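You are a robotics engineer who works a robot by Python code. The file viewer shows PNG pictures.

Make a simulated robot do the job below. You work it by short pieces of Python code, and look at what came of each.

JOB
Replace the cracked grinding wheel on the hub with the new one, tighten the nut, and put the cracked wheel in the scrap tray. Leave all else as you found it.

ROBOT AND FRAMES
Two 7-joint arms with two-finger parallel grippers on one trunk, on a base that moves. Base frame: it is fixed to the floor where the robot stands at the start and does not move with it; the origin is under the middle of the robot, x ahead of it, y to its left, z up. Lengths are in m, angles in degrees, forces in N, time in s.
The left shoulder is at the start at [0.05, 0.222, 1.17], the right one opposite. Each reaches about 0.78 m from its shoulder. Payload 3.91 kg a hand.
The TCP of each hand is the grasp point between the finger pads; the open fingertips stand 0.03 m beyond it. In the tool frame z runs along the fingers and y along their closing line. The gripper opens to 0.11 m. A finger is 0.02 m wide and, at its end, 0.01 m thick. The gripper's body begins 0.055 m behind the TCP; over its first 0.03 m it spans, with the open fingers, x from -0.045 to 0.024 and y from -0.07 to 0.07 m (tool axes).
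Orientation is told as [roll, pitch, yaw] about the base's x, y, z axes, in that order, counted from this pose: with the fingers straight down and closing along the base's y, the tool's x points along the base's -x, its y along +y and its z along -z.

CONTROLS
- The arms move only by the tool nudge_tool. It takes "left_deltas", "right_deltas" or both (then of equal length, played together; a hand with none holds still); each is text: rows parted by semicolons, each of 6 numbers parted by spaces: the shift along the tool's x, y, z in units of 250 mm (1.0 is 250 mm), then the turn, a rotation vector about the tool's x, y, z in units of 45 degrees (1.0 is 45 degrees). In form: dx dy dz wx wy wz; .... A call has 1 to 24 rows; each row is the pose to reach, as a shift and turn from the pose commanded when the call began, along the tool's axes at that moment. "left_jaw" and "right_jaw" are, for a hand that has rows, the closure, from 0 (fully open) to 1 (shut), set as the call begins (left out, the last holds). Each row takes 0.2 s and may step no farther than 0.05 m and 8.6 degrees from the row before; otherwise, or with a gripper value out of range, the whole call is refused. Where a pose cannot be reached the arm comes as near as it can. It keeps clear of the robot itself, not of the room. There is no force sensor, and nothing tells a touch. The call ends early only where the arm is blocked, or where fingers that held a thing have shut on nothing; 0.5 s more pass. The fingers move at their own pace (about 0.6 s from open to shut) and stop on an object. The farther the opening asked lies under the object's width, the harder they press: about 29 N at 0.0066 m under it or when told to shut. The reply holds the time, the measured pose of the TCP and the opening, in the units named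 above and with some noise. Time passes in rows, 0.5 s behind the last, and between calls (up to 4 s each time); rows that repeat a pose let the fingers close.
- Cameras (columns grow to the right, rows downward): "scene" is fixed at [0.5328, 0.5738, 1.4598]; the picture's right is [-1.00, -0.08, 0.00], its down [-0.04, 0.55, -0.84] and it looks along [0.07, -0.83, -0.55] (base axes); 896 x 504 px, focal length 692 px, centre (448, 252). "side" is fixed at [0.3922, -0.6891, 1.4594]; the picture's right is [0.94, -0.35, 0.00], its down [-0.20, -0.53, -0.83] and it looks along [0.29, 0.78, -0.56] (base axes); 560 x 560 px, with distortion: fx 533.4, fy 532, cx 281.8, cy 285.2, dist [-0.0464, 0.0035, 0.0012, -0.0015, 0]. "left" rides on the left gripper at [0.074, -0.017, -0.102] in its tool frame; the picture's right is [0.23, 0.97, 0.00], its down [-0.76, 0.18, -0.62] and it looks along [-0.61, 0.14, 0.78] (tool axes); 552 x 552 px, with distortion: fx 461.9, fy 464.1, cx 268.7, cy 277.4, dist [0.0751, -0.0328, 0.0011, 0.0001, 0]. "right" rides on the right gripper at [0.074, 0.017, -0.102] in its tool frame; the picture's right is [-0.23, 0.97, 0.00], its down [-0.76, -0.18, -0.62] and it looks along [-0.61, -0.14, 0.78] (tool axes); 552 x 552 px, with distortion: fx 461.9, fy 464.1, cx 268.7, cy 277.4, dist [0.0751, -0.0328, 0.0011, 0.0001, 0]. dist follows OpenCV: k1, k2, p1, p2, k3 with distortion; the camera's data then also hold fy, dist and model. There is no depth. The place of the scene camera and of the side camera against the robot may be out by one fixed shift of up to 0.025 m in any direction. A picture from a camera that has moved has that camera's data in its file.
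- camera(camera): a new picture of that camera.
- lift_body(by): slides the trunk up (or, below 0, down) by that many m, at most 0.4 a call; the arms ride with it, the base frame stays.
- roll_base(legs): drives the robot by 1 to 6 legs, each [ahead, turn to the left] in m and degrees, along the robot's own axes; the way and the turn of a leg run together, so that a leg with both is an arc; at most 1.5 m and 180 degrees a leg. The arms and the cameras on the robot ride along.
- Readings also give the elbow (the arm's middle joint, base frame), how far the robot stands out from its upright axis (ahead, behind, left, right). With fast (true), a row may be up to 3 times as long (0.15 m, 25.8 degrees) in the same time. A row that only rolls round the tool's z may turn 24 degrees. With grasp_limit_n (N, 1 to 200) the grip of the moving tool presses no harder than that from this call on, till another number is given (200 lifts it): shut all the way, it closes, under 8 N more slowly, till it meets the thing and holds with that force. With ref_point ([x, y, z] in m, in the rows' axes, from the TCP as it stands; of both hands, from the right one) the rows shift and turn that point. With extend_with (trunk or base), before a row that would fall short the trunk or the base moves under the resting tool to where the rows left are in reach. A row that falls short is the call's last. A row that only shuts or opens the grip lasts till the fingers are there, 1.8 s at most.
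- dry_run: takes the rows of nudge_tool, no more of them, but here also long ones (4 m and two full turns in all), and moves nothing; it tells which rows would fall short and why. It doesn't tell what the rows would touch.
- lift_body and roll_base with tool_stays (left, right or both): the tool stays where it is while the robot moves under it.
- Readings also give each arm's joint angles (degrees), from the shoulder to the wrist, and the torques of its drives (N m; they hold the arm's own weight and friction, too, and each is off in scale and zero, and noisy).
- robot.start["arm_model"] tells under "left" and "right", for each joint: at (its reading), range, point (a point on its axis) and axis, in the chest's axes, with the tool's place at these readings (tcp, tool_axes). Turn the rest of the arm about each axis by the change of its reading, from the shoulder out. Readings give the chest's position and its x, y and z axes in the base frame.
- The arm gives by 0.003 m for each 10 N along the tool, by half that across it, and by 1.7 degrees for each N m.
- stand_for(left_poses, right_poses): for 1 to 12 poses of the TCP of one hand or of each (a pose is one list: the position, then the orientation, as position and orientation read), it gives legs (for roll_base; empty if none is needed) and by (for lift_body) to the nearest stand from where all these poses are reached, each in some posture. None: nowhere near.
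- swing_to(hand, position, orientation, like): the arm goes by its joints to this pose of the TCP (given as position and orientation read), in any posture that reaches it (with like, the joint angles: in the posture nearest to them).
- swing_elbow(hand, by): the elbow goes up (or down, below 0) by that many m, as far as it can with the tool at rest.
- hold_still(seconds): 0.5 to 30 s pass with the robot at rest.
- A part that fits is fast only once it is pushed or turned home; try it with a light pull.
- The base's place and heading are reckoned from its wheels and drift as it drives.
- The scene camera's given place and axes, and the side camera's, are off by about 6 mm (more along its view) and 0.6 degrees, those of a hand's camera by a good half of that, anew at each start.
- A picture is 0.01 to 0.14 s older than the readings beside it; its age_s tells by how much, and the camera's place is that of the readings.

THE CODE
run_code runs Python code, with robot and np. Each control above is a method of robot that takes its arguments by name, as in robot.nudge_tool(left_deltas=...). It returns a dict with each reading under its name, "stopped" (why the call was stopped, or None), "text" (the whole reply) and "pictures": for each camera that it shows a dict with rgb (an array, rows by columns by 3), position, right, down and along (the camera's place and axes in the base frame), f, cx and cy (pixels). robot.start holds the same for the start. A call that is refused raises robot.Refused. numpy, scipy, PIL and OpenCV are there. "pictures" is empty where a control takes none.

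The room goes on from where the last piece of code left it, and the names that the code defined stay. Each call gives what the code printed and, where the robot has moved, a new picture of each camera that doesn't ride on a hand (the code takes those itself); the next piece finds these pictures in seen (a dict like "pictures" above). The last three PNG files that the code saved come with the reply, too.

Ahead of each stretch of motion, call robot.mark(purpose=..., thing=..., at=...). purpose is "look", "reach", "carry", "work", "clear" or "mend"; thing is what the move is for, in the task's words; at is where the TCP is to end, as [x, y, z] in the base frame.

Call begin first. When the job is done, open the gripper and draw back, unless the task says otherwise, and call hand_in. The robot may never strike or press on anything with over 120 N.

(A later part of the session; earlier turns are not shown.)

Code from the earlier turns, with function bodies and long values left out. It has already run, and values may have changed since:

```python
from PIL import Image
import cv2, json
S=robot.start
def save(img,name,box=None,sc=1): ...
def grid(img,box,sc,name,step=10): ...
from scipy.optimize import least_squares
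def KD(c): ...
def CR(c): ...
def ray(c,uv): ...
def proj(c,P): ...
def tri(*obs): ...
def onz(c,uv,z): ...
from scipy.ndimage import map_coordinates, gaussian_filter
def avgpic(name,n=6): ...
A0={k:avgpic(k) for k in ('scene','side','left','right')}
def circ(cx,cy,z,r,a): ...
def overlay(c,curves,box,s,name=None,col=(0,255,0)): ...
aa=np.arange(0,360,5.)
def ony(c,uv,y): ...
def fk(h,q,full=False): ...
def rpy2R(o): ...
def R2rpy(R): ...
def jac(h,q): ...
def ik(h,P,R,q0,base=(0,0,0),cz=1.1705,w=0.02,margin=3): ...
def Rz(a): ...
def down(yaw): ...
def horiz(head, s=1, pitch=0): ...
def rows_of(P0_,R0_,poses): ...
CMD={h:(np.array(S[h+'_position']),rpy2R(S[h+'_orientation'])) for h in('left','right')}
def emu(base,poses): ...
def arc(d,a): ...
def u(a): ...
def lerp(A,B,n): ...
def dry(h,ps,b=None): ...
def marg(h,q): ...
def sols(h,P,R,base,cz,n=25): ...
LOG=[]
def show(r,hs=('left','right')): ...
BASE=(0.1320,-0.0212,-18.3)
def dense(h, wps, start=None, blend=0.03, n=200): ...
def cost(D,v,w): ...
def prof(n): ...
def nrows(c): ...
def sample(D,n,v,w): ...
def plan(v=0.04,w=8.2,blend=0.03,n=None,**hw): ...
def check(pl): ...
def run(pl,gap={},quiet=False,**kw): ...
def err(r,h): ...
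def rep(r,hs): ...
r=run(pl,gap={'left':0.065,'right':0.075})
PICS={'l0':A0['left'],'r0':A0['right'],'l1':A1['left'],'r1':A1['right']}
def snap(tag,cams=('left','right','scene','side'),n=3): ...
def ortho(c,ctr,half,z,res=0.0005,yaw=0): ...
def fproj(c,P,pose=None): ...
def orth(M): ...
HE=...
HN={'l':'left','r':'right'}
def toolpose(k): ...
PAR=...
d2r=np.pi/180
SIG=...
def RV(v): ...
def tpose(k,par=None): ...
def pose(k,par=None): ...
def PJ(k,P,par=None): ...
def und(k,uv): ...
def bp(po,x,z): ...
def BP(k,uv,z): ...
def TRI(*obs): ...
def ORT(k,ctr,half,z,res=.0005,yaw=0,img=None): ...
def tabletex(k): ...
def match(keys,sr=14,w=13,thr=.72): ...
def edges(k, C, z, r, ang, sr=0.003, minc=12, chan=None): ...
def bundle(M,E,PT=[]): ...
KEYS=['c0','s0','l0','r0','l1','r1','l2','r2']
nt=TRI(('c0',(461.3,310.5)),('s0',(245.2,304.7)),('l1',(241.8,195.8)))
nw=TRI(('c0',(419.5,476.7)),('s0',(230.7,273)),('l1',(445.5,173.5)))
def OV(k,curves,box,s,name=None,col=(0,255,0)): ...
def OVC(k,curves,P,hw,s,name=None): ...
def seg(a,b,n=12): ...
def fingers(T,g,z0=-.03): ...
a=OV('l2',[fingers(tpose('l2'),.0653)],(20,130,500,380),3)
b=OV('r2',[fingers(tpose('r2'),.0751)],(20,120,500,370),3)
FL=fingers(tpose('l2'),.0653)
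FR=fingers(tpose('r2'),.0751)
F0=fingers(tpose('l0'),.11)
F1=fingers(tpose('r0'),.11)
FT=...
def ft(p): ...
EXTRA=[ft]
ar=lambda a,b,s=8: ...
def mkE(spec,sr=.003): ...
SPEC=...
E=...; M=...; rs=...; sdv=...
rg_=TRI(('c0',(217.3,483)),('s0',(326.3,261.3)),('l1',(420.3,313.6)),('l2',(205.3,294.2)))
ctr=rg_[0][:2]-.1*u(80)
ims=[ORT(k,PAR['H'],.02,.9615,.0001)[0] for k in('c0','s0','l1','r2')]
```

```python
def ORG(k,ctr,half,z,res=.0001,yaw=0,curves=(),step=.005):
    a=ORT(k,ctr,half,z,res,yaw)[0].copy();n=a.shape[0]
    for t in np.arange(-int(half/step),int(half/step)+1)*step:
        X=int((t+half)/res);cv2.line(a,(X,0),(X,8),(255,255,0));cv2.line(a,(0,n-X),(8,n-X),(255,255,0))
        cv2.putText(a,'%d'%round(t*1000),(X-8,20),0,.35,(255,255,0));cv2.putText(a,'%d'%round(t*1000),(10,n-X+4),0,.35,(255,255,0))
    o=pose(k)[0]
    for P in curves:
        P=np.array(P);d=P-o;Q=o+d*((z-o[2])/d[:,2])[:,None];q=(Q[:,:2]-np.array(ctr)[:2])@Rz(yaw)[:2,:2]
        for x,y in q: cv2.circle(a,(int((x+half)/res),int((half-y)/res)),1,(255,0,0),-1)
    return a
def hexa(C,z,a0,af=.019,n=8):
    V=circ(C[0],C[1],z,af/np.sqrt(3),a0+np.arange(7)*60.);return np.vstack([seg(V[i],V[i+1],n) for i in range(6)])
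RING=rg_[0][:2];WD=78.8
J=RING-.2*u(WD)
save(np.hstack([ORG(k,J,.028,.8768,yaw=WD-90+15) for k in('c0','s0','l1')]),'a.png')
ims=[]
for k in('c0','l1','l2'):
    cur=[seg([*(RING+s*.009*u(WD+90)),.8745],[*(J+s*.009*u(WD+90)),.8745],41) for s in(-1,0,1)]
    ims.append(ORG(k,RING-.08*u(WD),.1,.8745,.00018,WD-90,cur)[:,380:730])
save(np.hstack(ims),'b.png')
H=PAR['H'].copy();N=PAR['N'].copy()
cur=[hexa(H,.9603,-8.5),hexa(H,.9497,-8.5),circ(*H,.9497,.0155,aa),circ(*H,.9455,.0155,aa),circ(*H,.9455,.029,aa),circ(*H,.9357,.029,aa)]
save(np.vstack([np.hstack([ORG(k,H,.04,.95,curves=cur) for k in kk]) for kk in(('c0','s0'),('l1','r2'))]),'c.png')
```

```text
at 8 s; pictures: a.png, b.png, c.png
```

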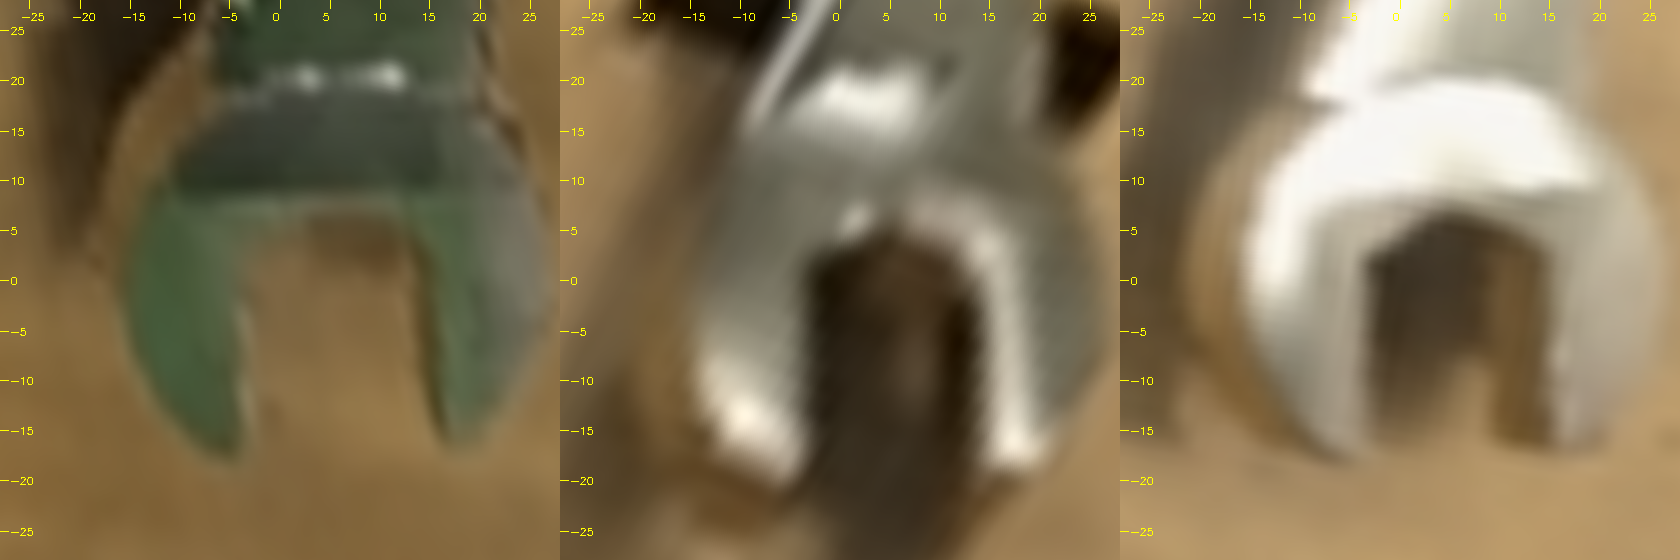

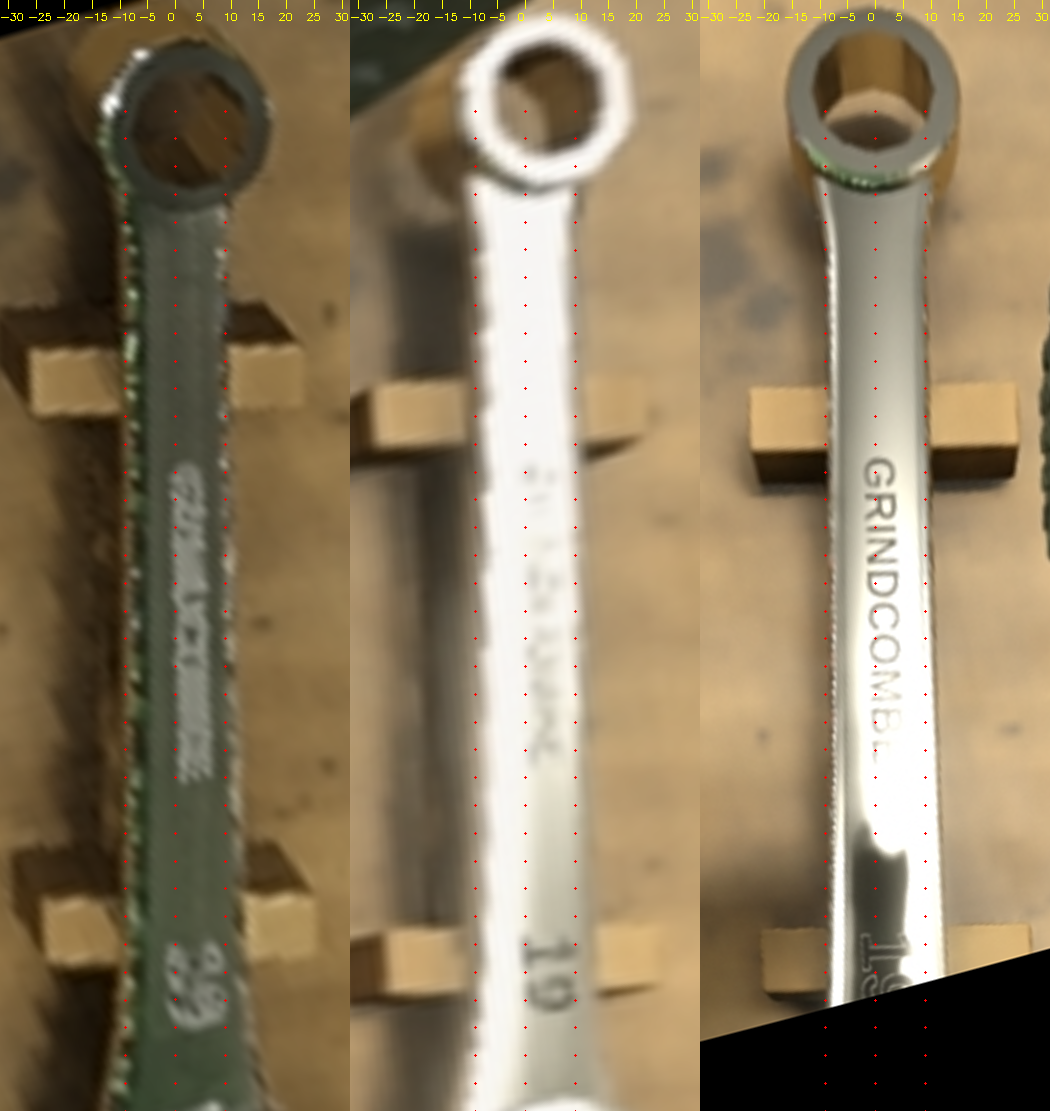

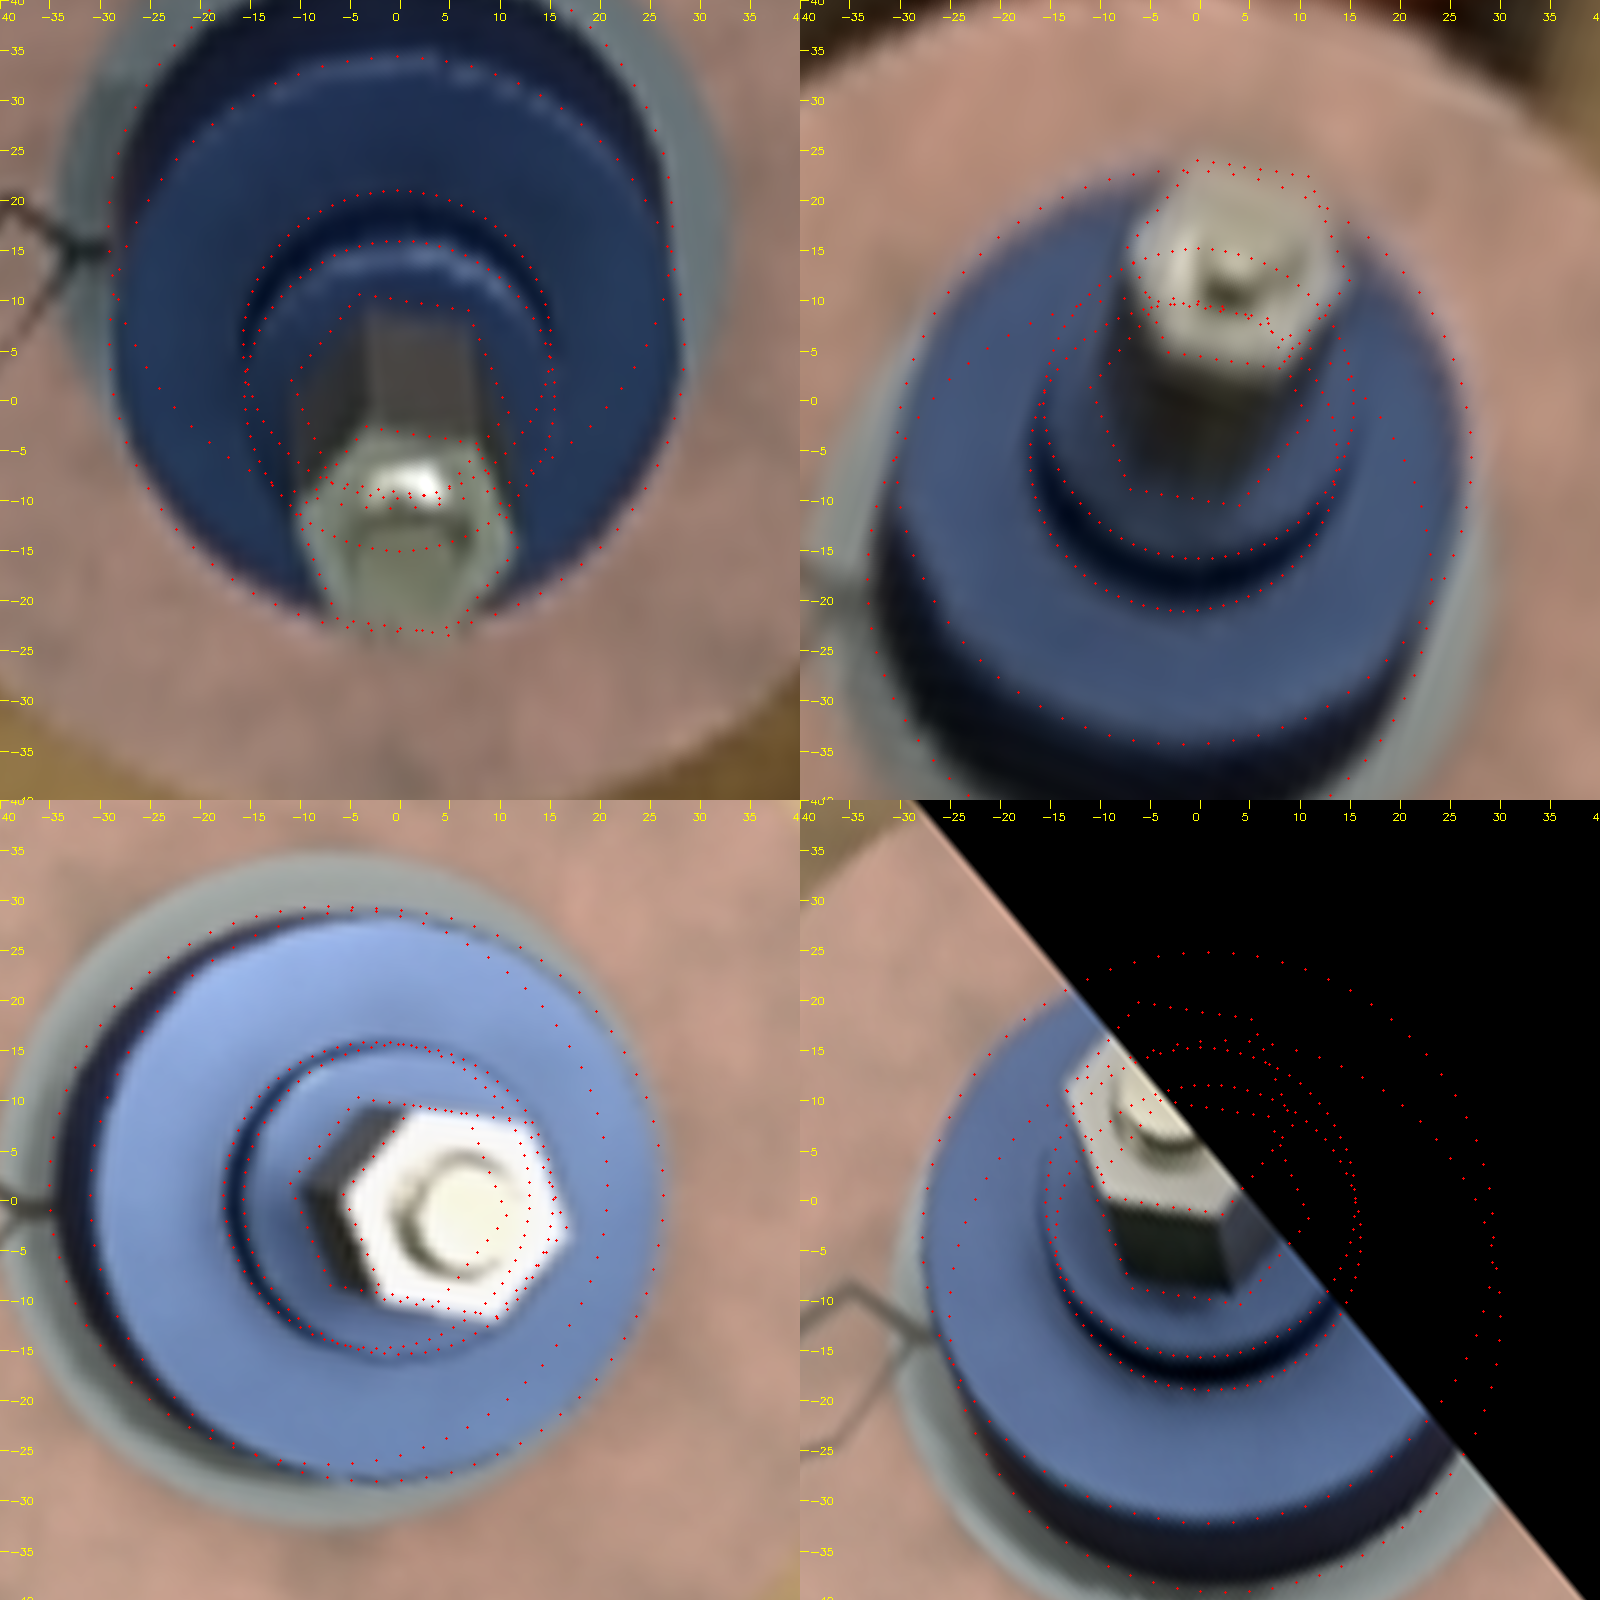

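```python
JAW=J+.006*u(3.8)-.0042*u(93.8);WD=79.7;JD=-85.3
G=RING-.075*u(WD);print(JAW,G,np.linalg.norm(JAW-G))
qL=np.array(r['left_joint angles'])
for d in(.075,.085,.095):
    g=RING-d*u(WD)
    pl=plan(left=[([*g,.93],down(WD)),([*g,.892],down(WD))],v=.025,blend=.02)
    print(d,check(pl),[ (ik('left',[*g,.892],down(WD),qL,BASE,cz)[0].round(),) for cz in(1.231,1.21,1.19)])
```

```text
[ 0.7821 -0.06  ] [0.8013 0.0662] 0.12764076483023673
0.075 6 rows: every row is in reach [(array([ 76.,  18., -97.,  23.,  95., -74., 103.]),), (array([ 79.,  21., -97.,  29.,  94., -76., 106.]),), (array([ 81.,  23., -97.,  33.,  94., -77., 108.]),)]
0.085 6 rows: every row is in reach [(array([ 76.,  17., -97.,  23.,  95., -74., 104.]),), (array([ 79.,  20., -97.,  29.,  94., -76., 107.]),), (array([ 81.,  22., -97.,  33.,  94., -77., 109.]),)]
0.095 6 rows: every row is in reach [(array([ 76.,  16., -97.,  22.,  95., -74., 104.]),), (array([ 79.,  19., -97.,  29.,  94., -76., 108.]),), (array([ 81.,  21., -97.,  33.,  94., -77., 110.]),)]
at 8 s; pictures: scene, side
```

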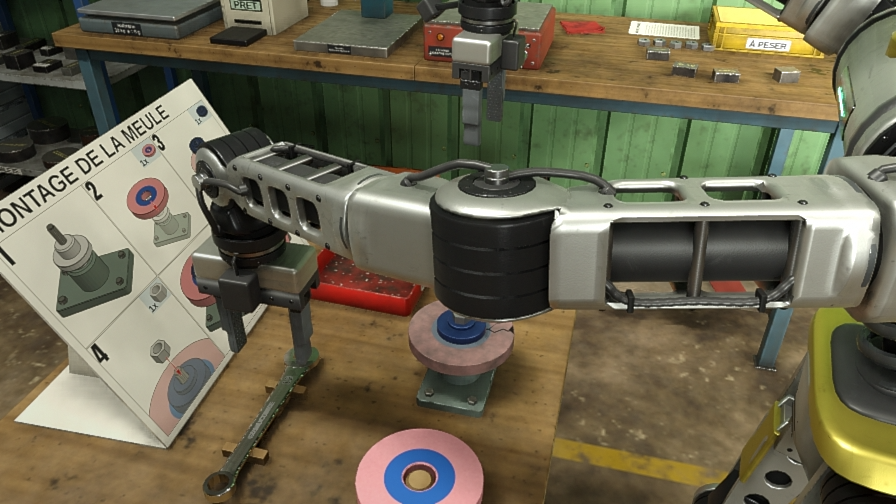

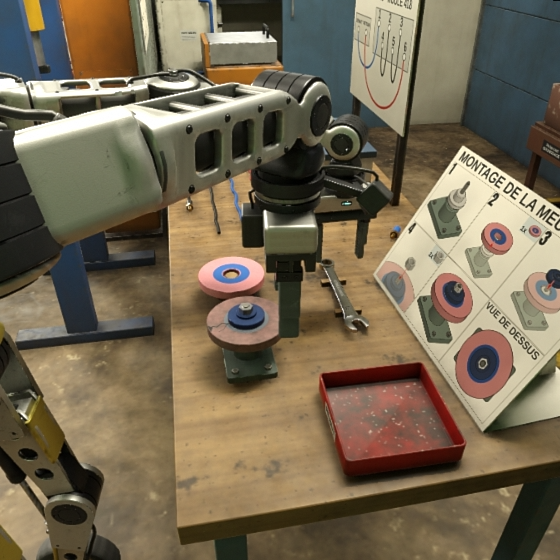

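```python
robot.mark(purpose='reach',thing='wrench',at=[*G,.892])
g=G-[.0004,.0002]
pl=plan(left=[([*g,.93],down(WD-.15)),([*g,.892],down(WD-.15))],v=.022,blend=.02)
r=run(pl,gap={'left':.04});snap(3,('left','scene','side'))
print(tpose('l3')[0],R2rpy(tpose('l3')[1]))
cur=[seg([*(RING+s*.009*u(WD+90)),.8745],[*(RING-.2*u(WD)+s*.009*u(WD+90)),.8745],81) for s in(-1,0,1)]
OV('l3',cur+[fingers(tpose('l3'),.04)],(0,0,552,400),2,'a.png');
```

```text
left t 10.1 [0.8001, 0.0673, 0.8921] [0.1, -0.1, 79.6] gap 0.0402 err mm [-0.8  1.3  0.1] deg [0.12 0.08 0.05] cz 1.2313 
   q [76.0, 18.6, -94.4, 23.7, 92.7, -74.2, 103.0] tq [17.78, 0.29, 2.68, -0.24, -0.03, 0.14, 0.09] el [0.539, 0.1609, 1.1585]
[0.8012 0.0669 0.8923] [ 0.0676 -0.0397 79.4926]
at 10 s; pictures: scene, side, a.png
```

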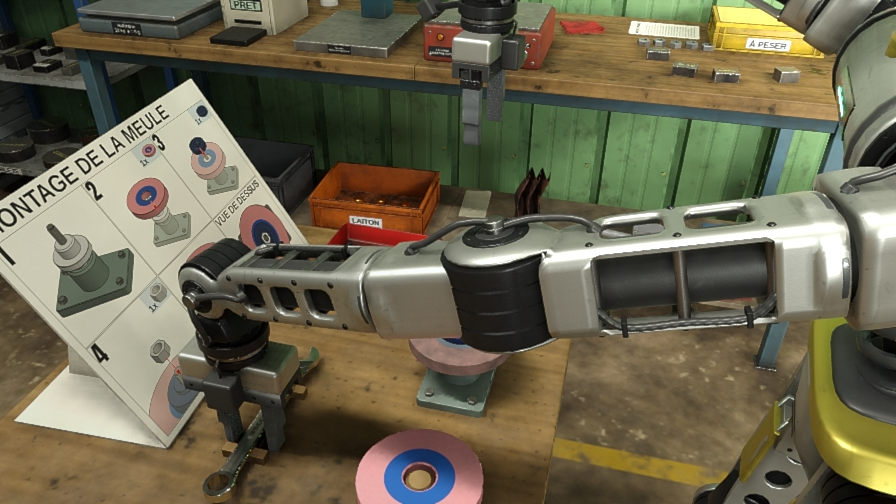

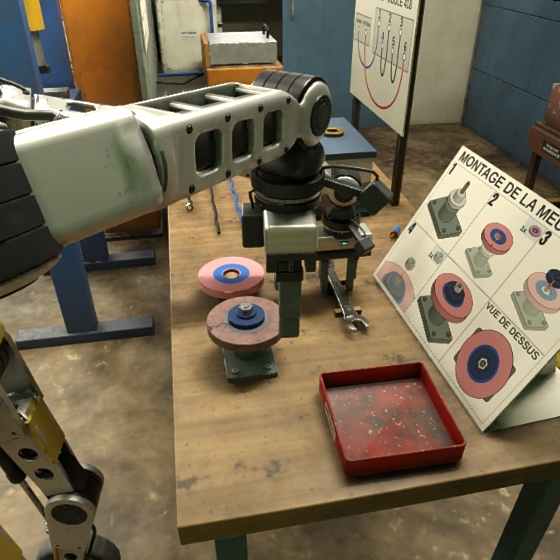

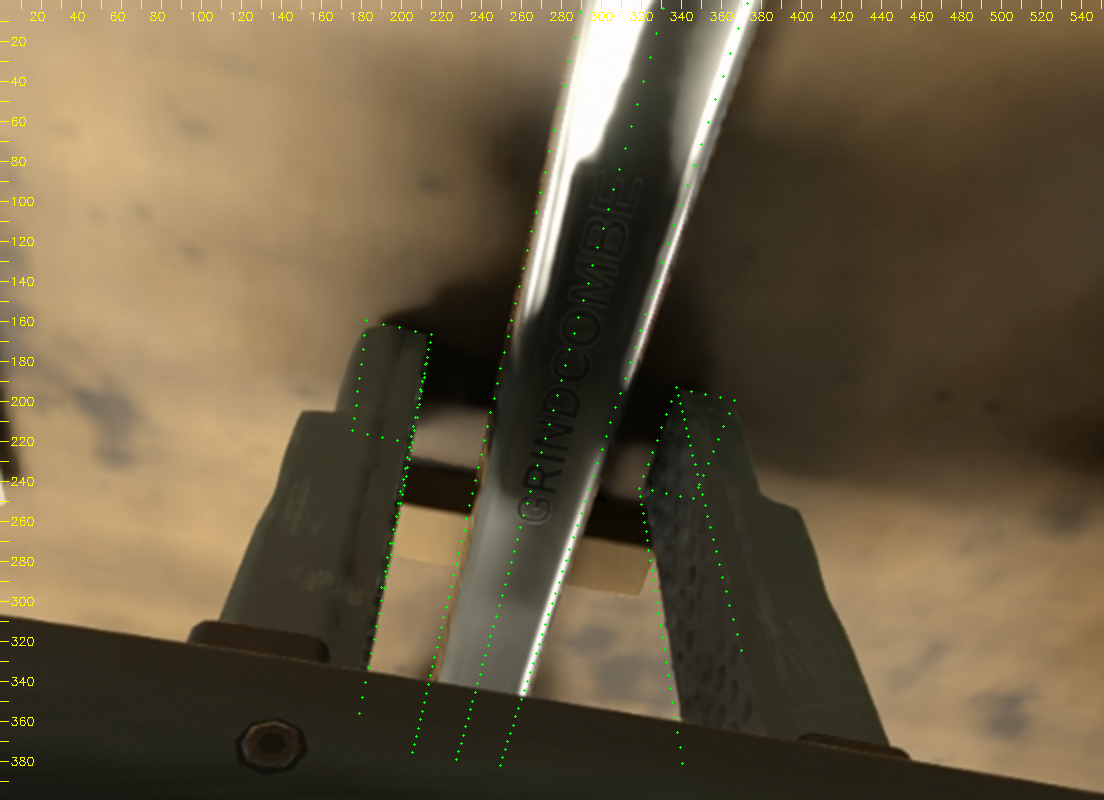

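```python
def grip(h,g,**kw): return run({h:[CMD[h]]},gap={h:g},**kw)
r=grip('left',0);snap(4,('left','scene','side'))
WREST=CMD['left']
Pg=(tpose('l3')[0]+tpose('l4')[0])/2;Rg=tpose('l4')[1]
JT=Rg.T@(np.array([*JAW,.873])-Pg);print('jaw in tool',JT)
def wpose(jd,back=0,dz=0,C=None):
    # commanded pose: the rest pose turned about the jaw centre and moved to the nut
    C=H if C is None else C
    Q=Rz(jd-JD);return (np.array([*(C-back*u(jd)),.9557+dz])+Q@(WREST[0]-[*JAW,.873]),Q@WREST[1])
OBS=([*(H+.088*u(-62)),1.052],down(118))
pl=plan(left=[(WREST[0]+[0,0,.05],WREST[1]),(wpose(-105,.035,.014)[0]*.35+.65*np.array([*WREST[0][:2],.985]),down(66)),wpose(-128.5,.034,.010)],right=[OBS],v=.025,w=5,blend=.03)
print(check(pl))
save(np.hstack([PICS['l3']['rgb'],PICS['l4']['rgb']]),'a.png')
```

```text
left t 10.7 [0.8, 0.0673, 0.892] [0.1, -0.1, 79.6] gap 0.0187 err mm [-0.9  1.3  0. ] deg [0.12 0.08 0.05] cz 1.2313 
   q [75.9, 18.6, -94.4, 23.7, 92.8, -74.2, 103.0] tq [17.91, -0.04, 2.74, -0.46, 0.05, 0.1, 0.07] el [0.5378, 0.1583, 1.1596]
jaw in tool [ 0.1283 -0.0045  0.0191]
13 rows: every row is in reach
at 11 s; pictures: scene, side, a.png
```

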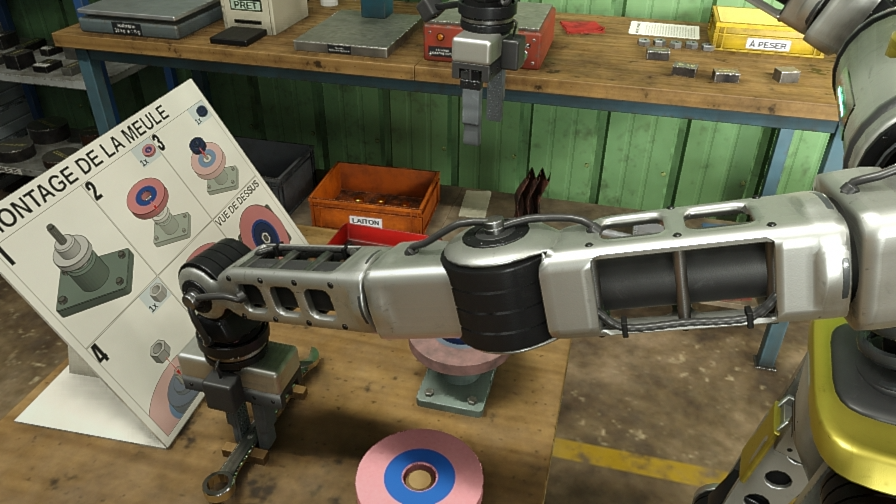

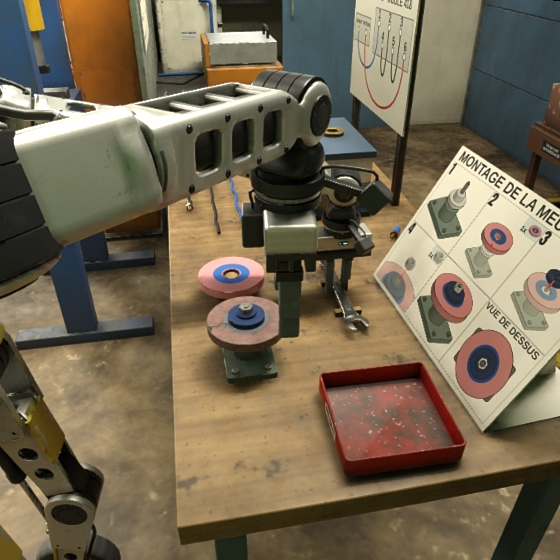

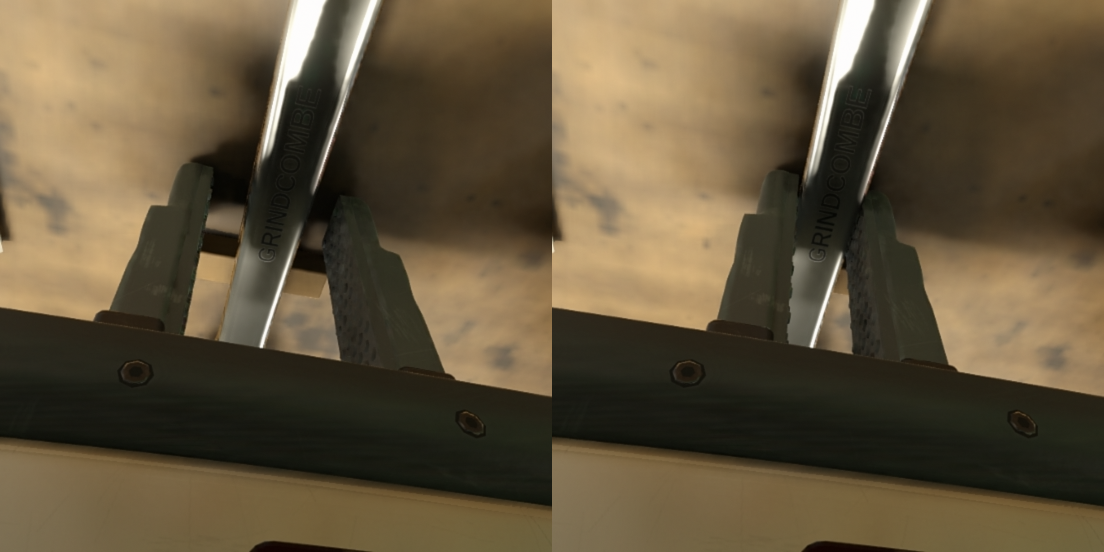

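```python
jp=np.array([p+R@JT for p,R in pl['left']]);dd=np.linalg.norm(jp[:,:2]-H,axis=1);print(np.c_[dd,jp[:,2]])
assert np.all((dd>.1)|(jp[:,2]>.957))
robot.mark(purpose='carry',thing='wrench',at=list(pl['left'][-1][0]))
r=run(pl);snap(5)
def jawcurve(T,z=.004,gap=.0195,jt=None,ja=None):
    jt=JT if jt is None else jt;ja=JA if ja is None else ja
    g=gap/2;V=np.array([[.0135,g],[-.0058,g],[-.0112,0],[-.0058,-g],[.0135,-g]])
    pts=np.vstack([seg(V[i],V[i+1],9) for i in range(4)]+[[[0,0]]])
    L_=np.c_[pts@Rz(ja)[:2,:2].T,np.full(len(pts),-z)]+jt
    return L_@T[1].T+T[0]
v_=Rg.T@[*u(JD),0];JA=np.degrees(np.arctan2(v_[1],v_[0]));print(JA)
T=tpose('l5');print('jaw',T[0]+T[1]@JT,'aim',H-.034*u(-128.5))
cur=[jawcurve(T),jawcurve(T,-.004),hexa(H,.9607,-8.5),hexa(H,.9502,-8.5)]
save(np.hstack([PICS['l5']['rgb'],PICS['r5']['rgb']]),'a.png')
save(np.hstack([OVC('r5',cur,[*(H-.015*u(-128.5)),.96],80,5),OVC('s5',cur,[*(H-.015*u(-128.5)),.96],40,10)]),'b.png')
```

```text
[[0.1985 0.8844]
 [0.1981 0.9074]
 [0.1858 0.9285]
 [0.1595 0.944 ]
 [0.1328 0.9585]
 [0.1111 0.9662]
 [0.0946 0.9668]
 [0.0793 0.9666]
 [0.0648 0.9663]
 [0.0516 0.9661]
 [0.0404 0.9658]
 [0.0349 0.9657]
 [0.033  0.9656]]
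left t 13.7 [0.706, 0.0511, 0.9861] [0.1, -0.2, 36.5] gap 0.0187 err mm [1.3 0.5 1.4] deg [ 0.2  -0.1   0.15] cz 1.2312 
   q [88.8, 41.8, -99.0, 79.6, 90.7, -80.4, 92.7] tq [16.33, -0.15, 6.6, -0.69, 0.16, 0.05, 0.06] el [0.53, 0.2752, 1.2253]
right t 13.7 [0.6255, -0.1318, 1.051] [0.2, 0.0, 118.2] gap 0.0751 err mm [ 0.5  0.9 -1. ] deg [-0.09  0.18  0.2 ] cz 1.2312 
   q [103.1, -3.9, -111.2, 59.4, -66.9, 78.7, 102.0] tq [14.72, 0.66, 2.95, -2.05, -0.17, 0.06, 0.03] el [0.3978, -0.2999, 1.2927]
-15.216014392223446
jaw [ 0.6057 -0.0288  0.9665] aim [ 0.6048 -0.0284]
at 14 s; pictures: scene, side, a.png, b.png
```

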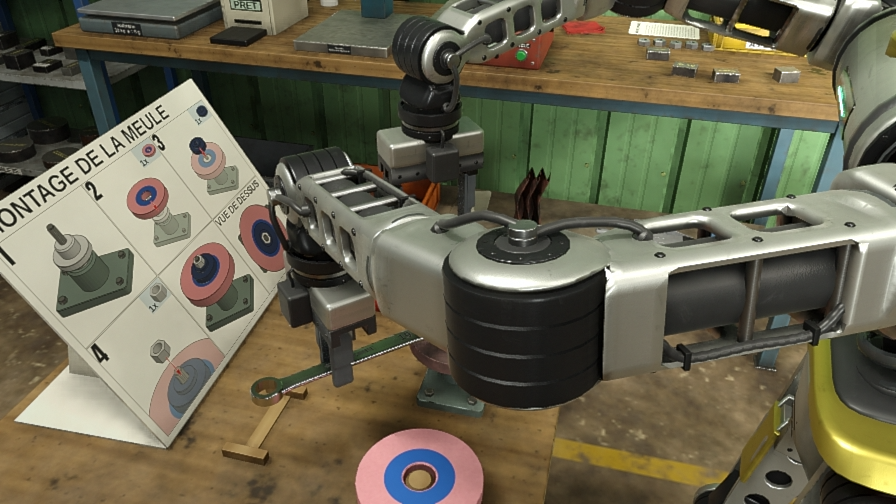

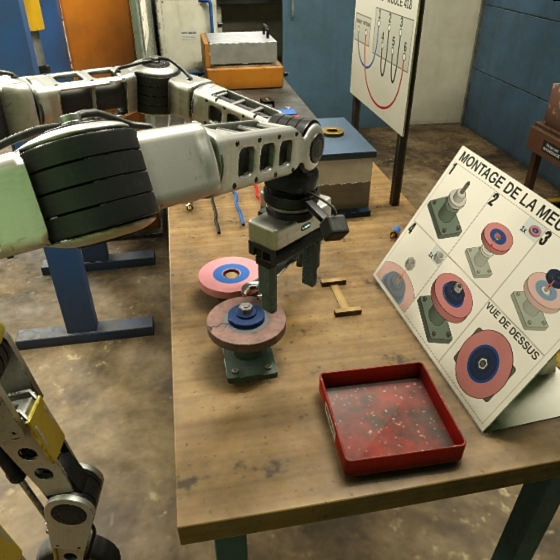

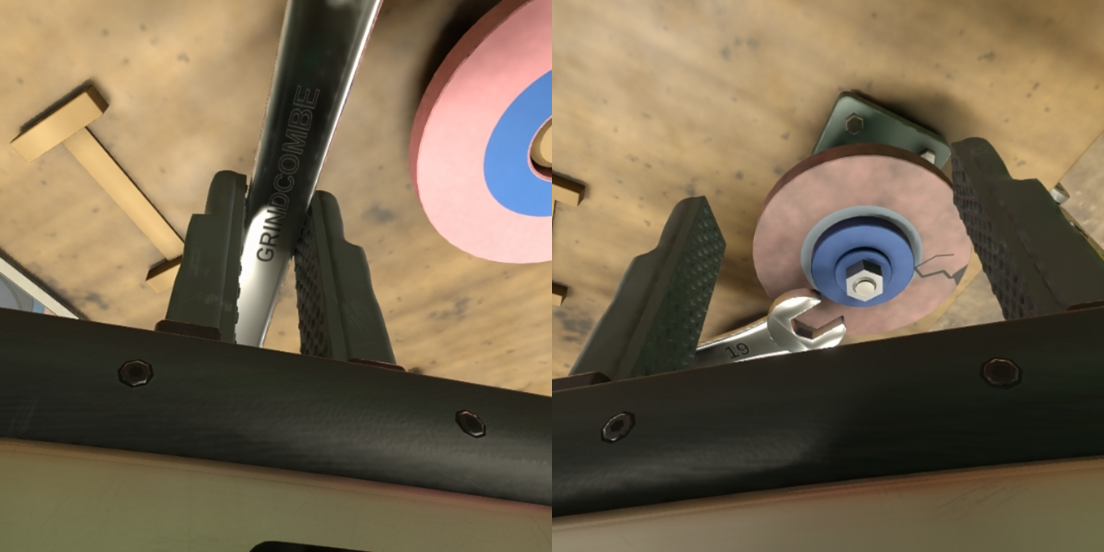

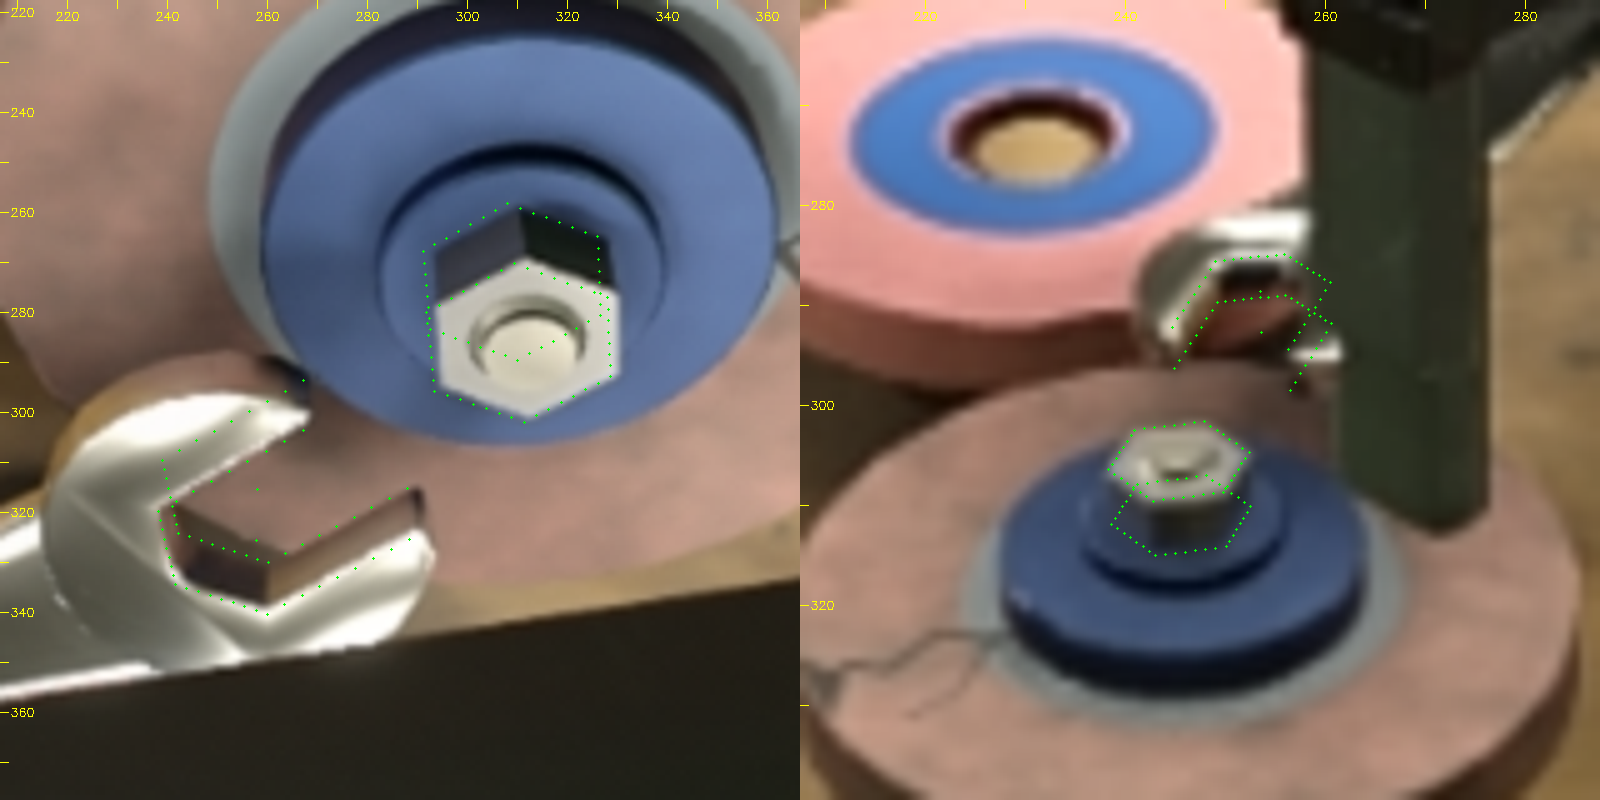

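```python
def addpics(new,refs=('c0','s0','l1','r2'),spec=[]):
    global M,E
    for k in new:
        for a in refs: M+=match([a,k],sr=3,thr=.7)
    E+=mkE(spec,.002)
    return bundle(M,E)
rs,sdv=addpics(['r5','l5'],spec=[('r5','H','zo','rw',ar(-150,30)),('l5','N','zn','rw',ar(-60,60)),('l5','N','zn','rl',ar(-60,60))])
for n in PAR:
    if n[0]!='n' or n[-1]=='5':print(n,PAR[n],sdv[n])
H=PAR['H'].copy();N=PAR['N'].copy()
T=tpose('l5');jc=T[0]+T[1]@JT;print(jc)
cur=[jawcurve(T),jawcurve(T,-.004)]
save(np.hstack([ORG('r5',jc,.02,jc[2]+.004,.00005,-128.5,cur),ORG('r5',H,.02,.9607,.00005,-128.5,[hexa(H,.9607,-8.5),hexa(H,.9502,-8.5)])]),'a.png')
save(np.hstack([ORG('s5',jc,.02,jc[2]+.004,.00005,-128.5,cur),ORG('s5',H,.02,.9607,.00005,-128.5,[hexa(H,.9607,-8.5),hexa(H,.9502,-8.5)])]),'b.png')
```

```text
c [ 0.017   0.0023 -0.0035 -0.0012  0.0066  0.0013] [0.0008 0.0007 0.0008 0.0005 0.0005 0.0009]
s [ 0.0089 -0.0092 -0.0105  0.001  -0.0022 -0.0027] [0.0007 0.0006 0.0008 0.0005 0.0005 0.0009]
l [ 0.0014 -0.002  -0.0022 -0.0023  0.0009 -0.0021] [0.0003 0.0002 0.0005 0.0007 0.0008 0.001 ]
r [-0.0034 -0.003   0.0019  0.0043  0.0027 -0.005 ] [0.0003 0.0002 0.0004 0.0007 0.0008 0.001 ]
b [ 0.0002  0.0017 -0.0052] [0.0005 0.0006 0.0008]
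zt [0.8581] [0.0005]
H [ 0.5835 -0.055 ] [0.0002 0.0002]
N [0.6111 0.1327] [0.0003 0.0003]
zo [0.9356] [0.0005]
zn [0.902] [0.0005]
rw [0.0623] [0.0001]
rl [0.0347] [0.0001]
fw [0.0097 0.0005] [0.0001 0.0001]
nl5 [-0.0003 -0.0004 -0.0002 -0.0002 -0.      0.0004] [0.0003 0.0003 0.0003 0.0007 0.0007 0.0006]
nr5 [ 0.0005  0.0002  0.0002 -0.0001  0.0002 -0.0004] [0.0002 0.0003 0.0003 0.0006 0.0006 0.0006]
[ 0.6054 -0.0292  0.9663]
at 14 s; pictures: a.png, b.png
```

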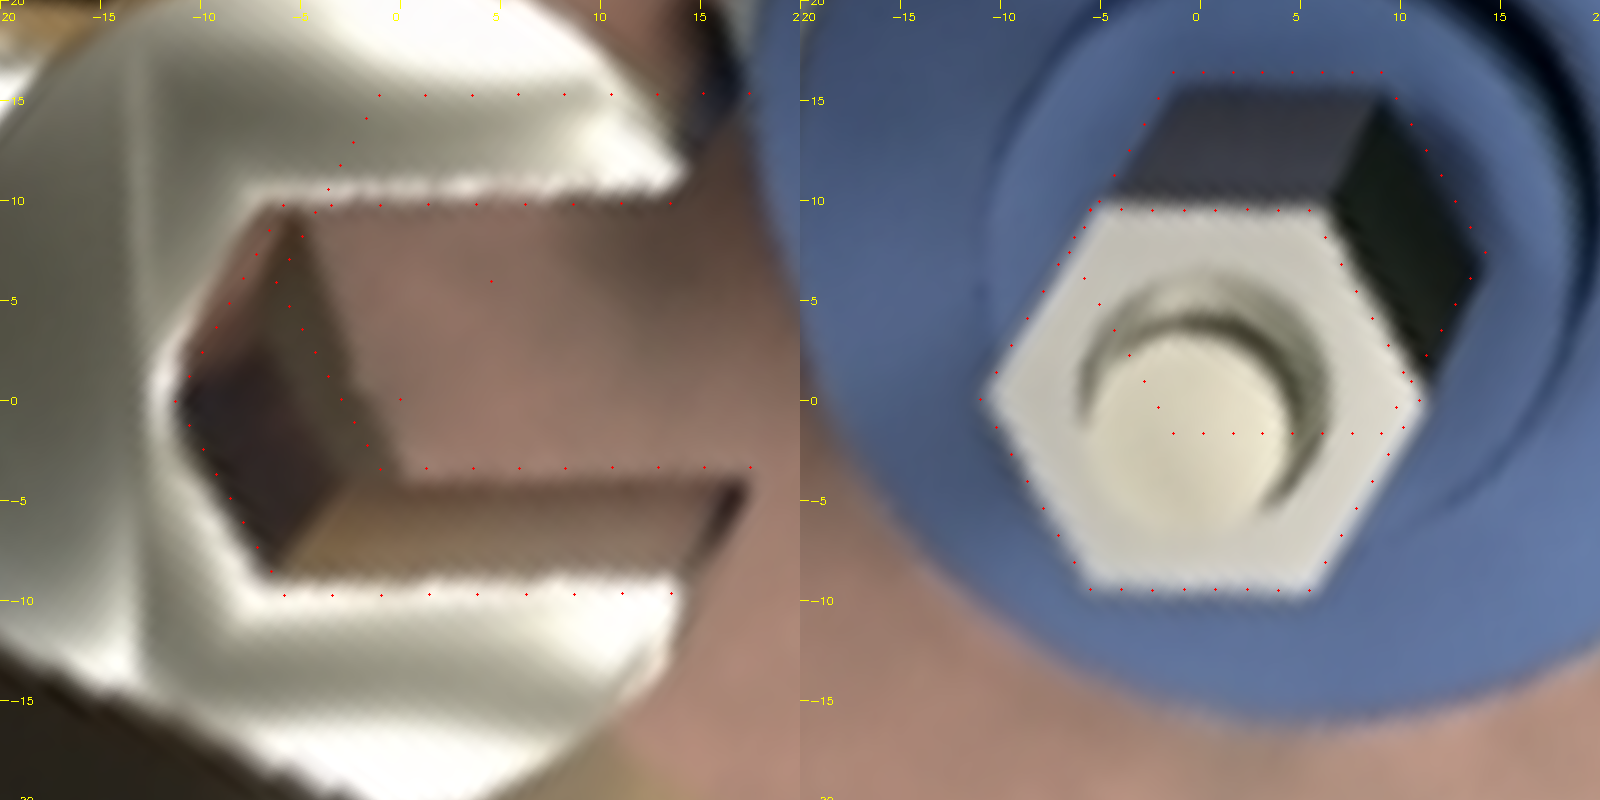

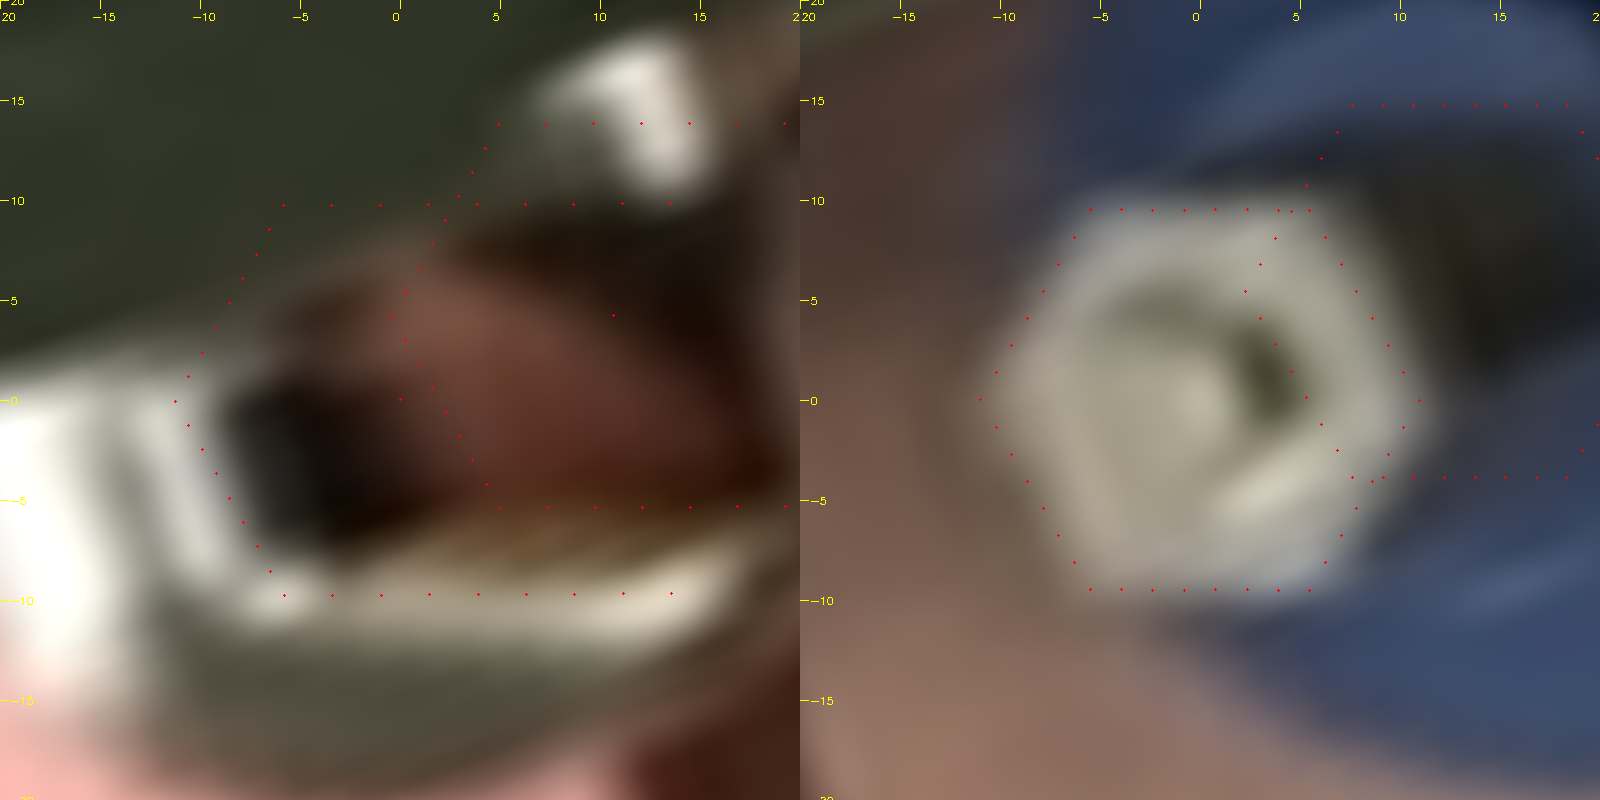

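```python
WREF=dict(cmd=CMD['left'],jaw=jc+[*(.0003*u(-38.5)),0],jd=-127.6)
def wpose(jd,back=0,dz=0,lat=0):
    Q=Rz(jd-WREF['jd']);return (np.array([*(H-back*u(jd)+lat*u(jd+90)),.9557+dz])+Q@(WREF['cmd'][0]-WREF['jaw']),Q@WREF['cmd'][1])
ND=-129.4
robot.mark(purpose='carry',thing='wrench',at=list(wpose(ND)[0]))
r=run(plan(left=[wpose(ND,.027,.0),wpose(ND,.0205)],v=.006,w=2,blend=.005));snap(6,('left','right','side'))
def jawview(tag,rk,jd,back,name='a.png'):
    T=tpose('l%s'%tag);jc=T[0]+T[1]@JT;print('jaw by readings',Rz(-jd)@(jc-[*H,0]))
    Tn=(np.array([*(H-back*u(jd)),.9557]),down(jd+180))
    cur=[jawcurve(Tn,z,jt=np.zeros(3),ja=0) for z in(.0037,-.0037)]+[hexa(H,.9607,jd)]
    save(np.hstack([ORG(k,H-.008*u(jd),.028,.9595,.00007,jd,cur) for k in(rk,'s%s'%tag)]),name)
PICS['r6']['tool']=tpose('r5')
jawview(6,'r6',ND,.0205)
```

```text
left t 15.2 [0.6984, 0.0377, 0.9732] [0.0, 0.2, 34.5] gap 0.0187 err mm [ 0.3 -0.1 -0.9] deg [-0.11  0.16 -0.05] cz 1.2308 
   q [88.7, 40.3, -100.9, 80.1, 91.3, -78.3, 92.5] tq [15.37, 0.0, 6.46, -0.34, 0.05, 0.02, 0.05] el [0.5357, 0.2699, 1.2217]
jaw by readings [-0.0195 -0.0012  0.9551]
at 15 s; pictures: scene, side, a.png
```

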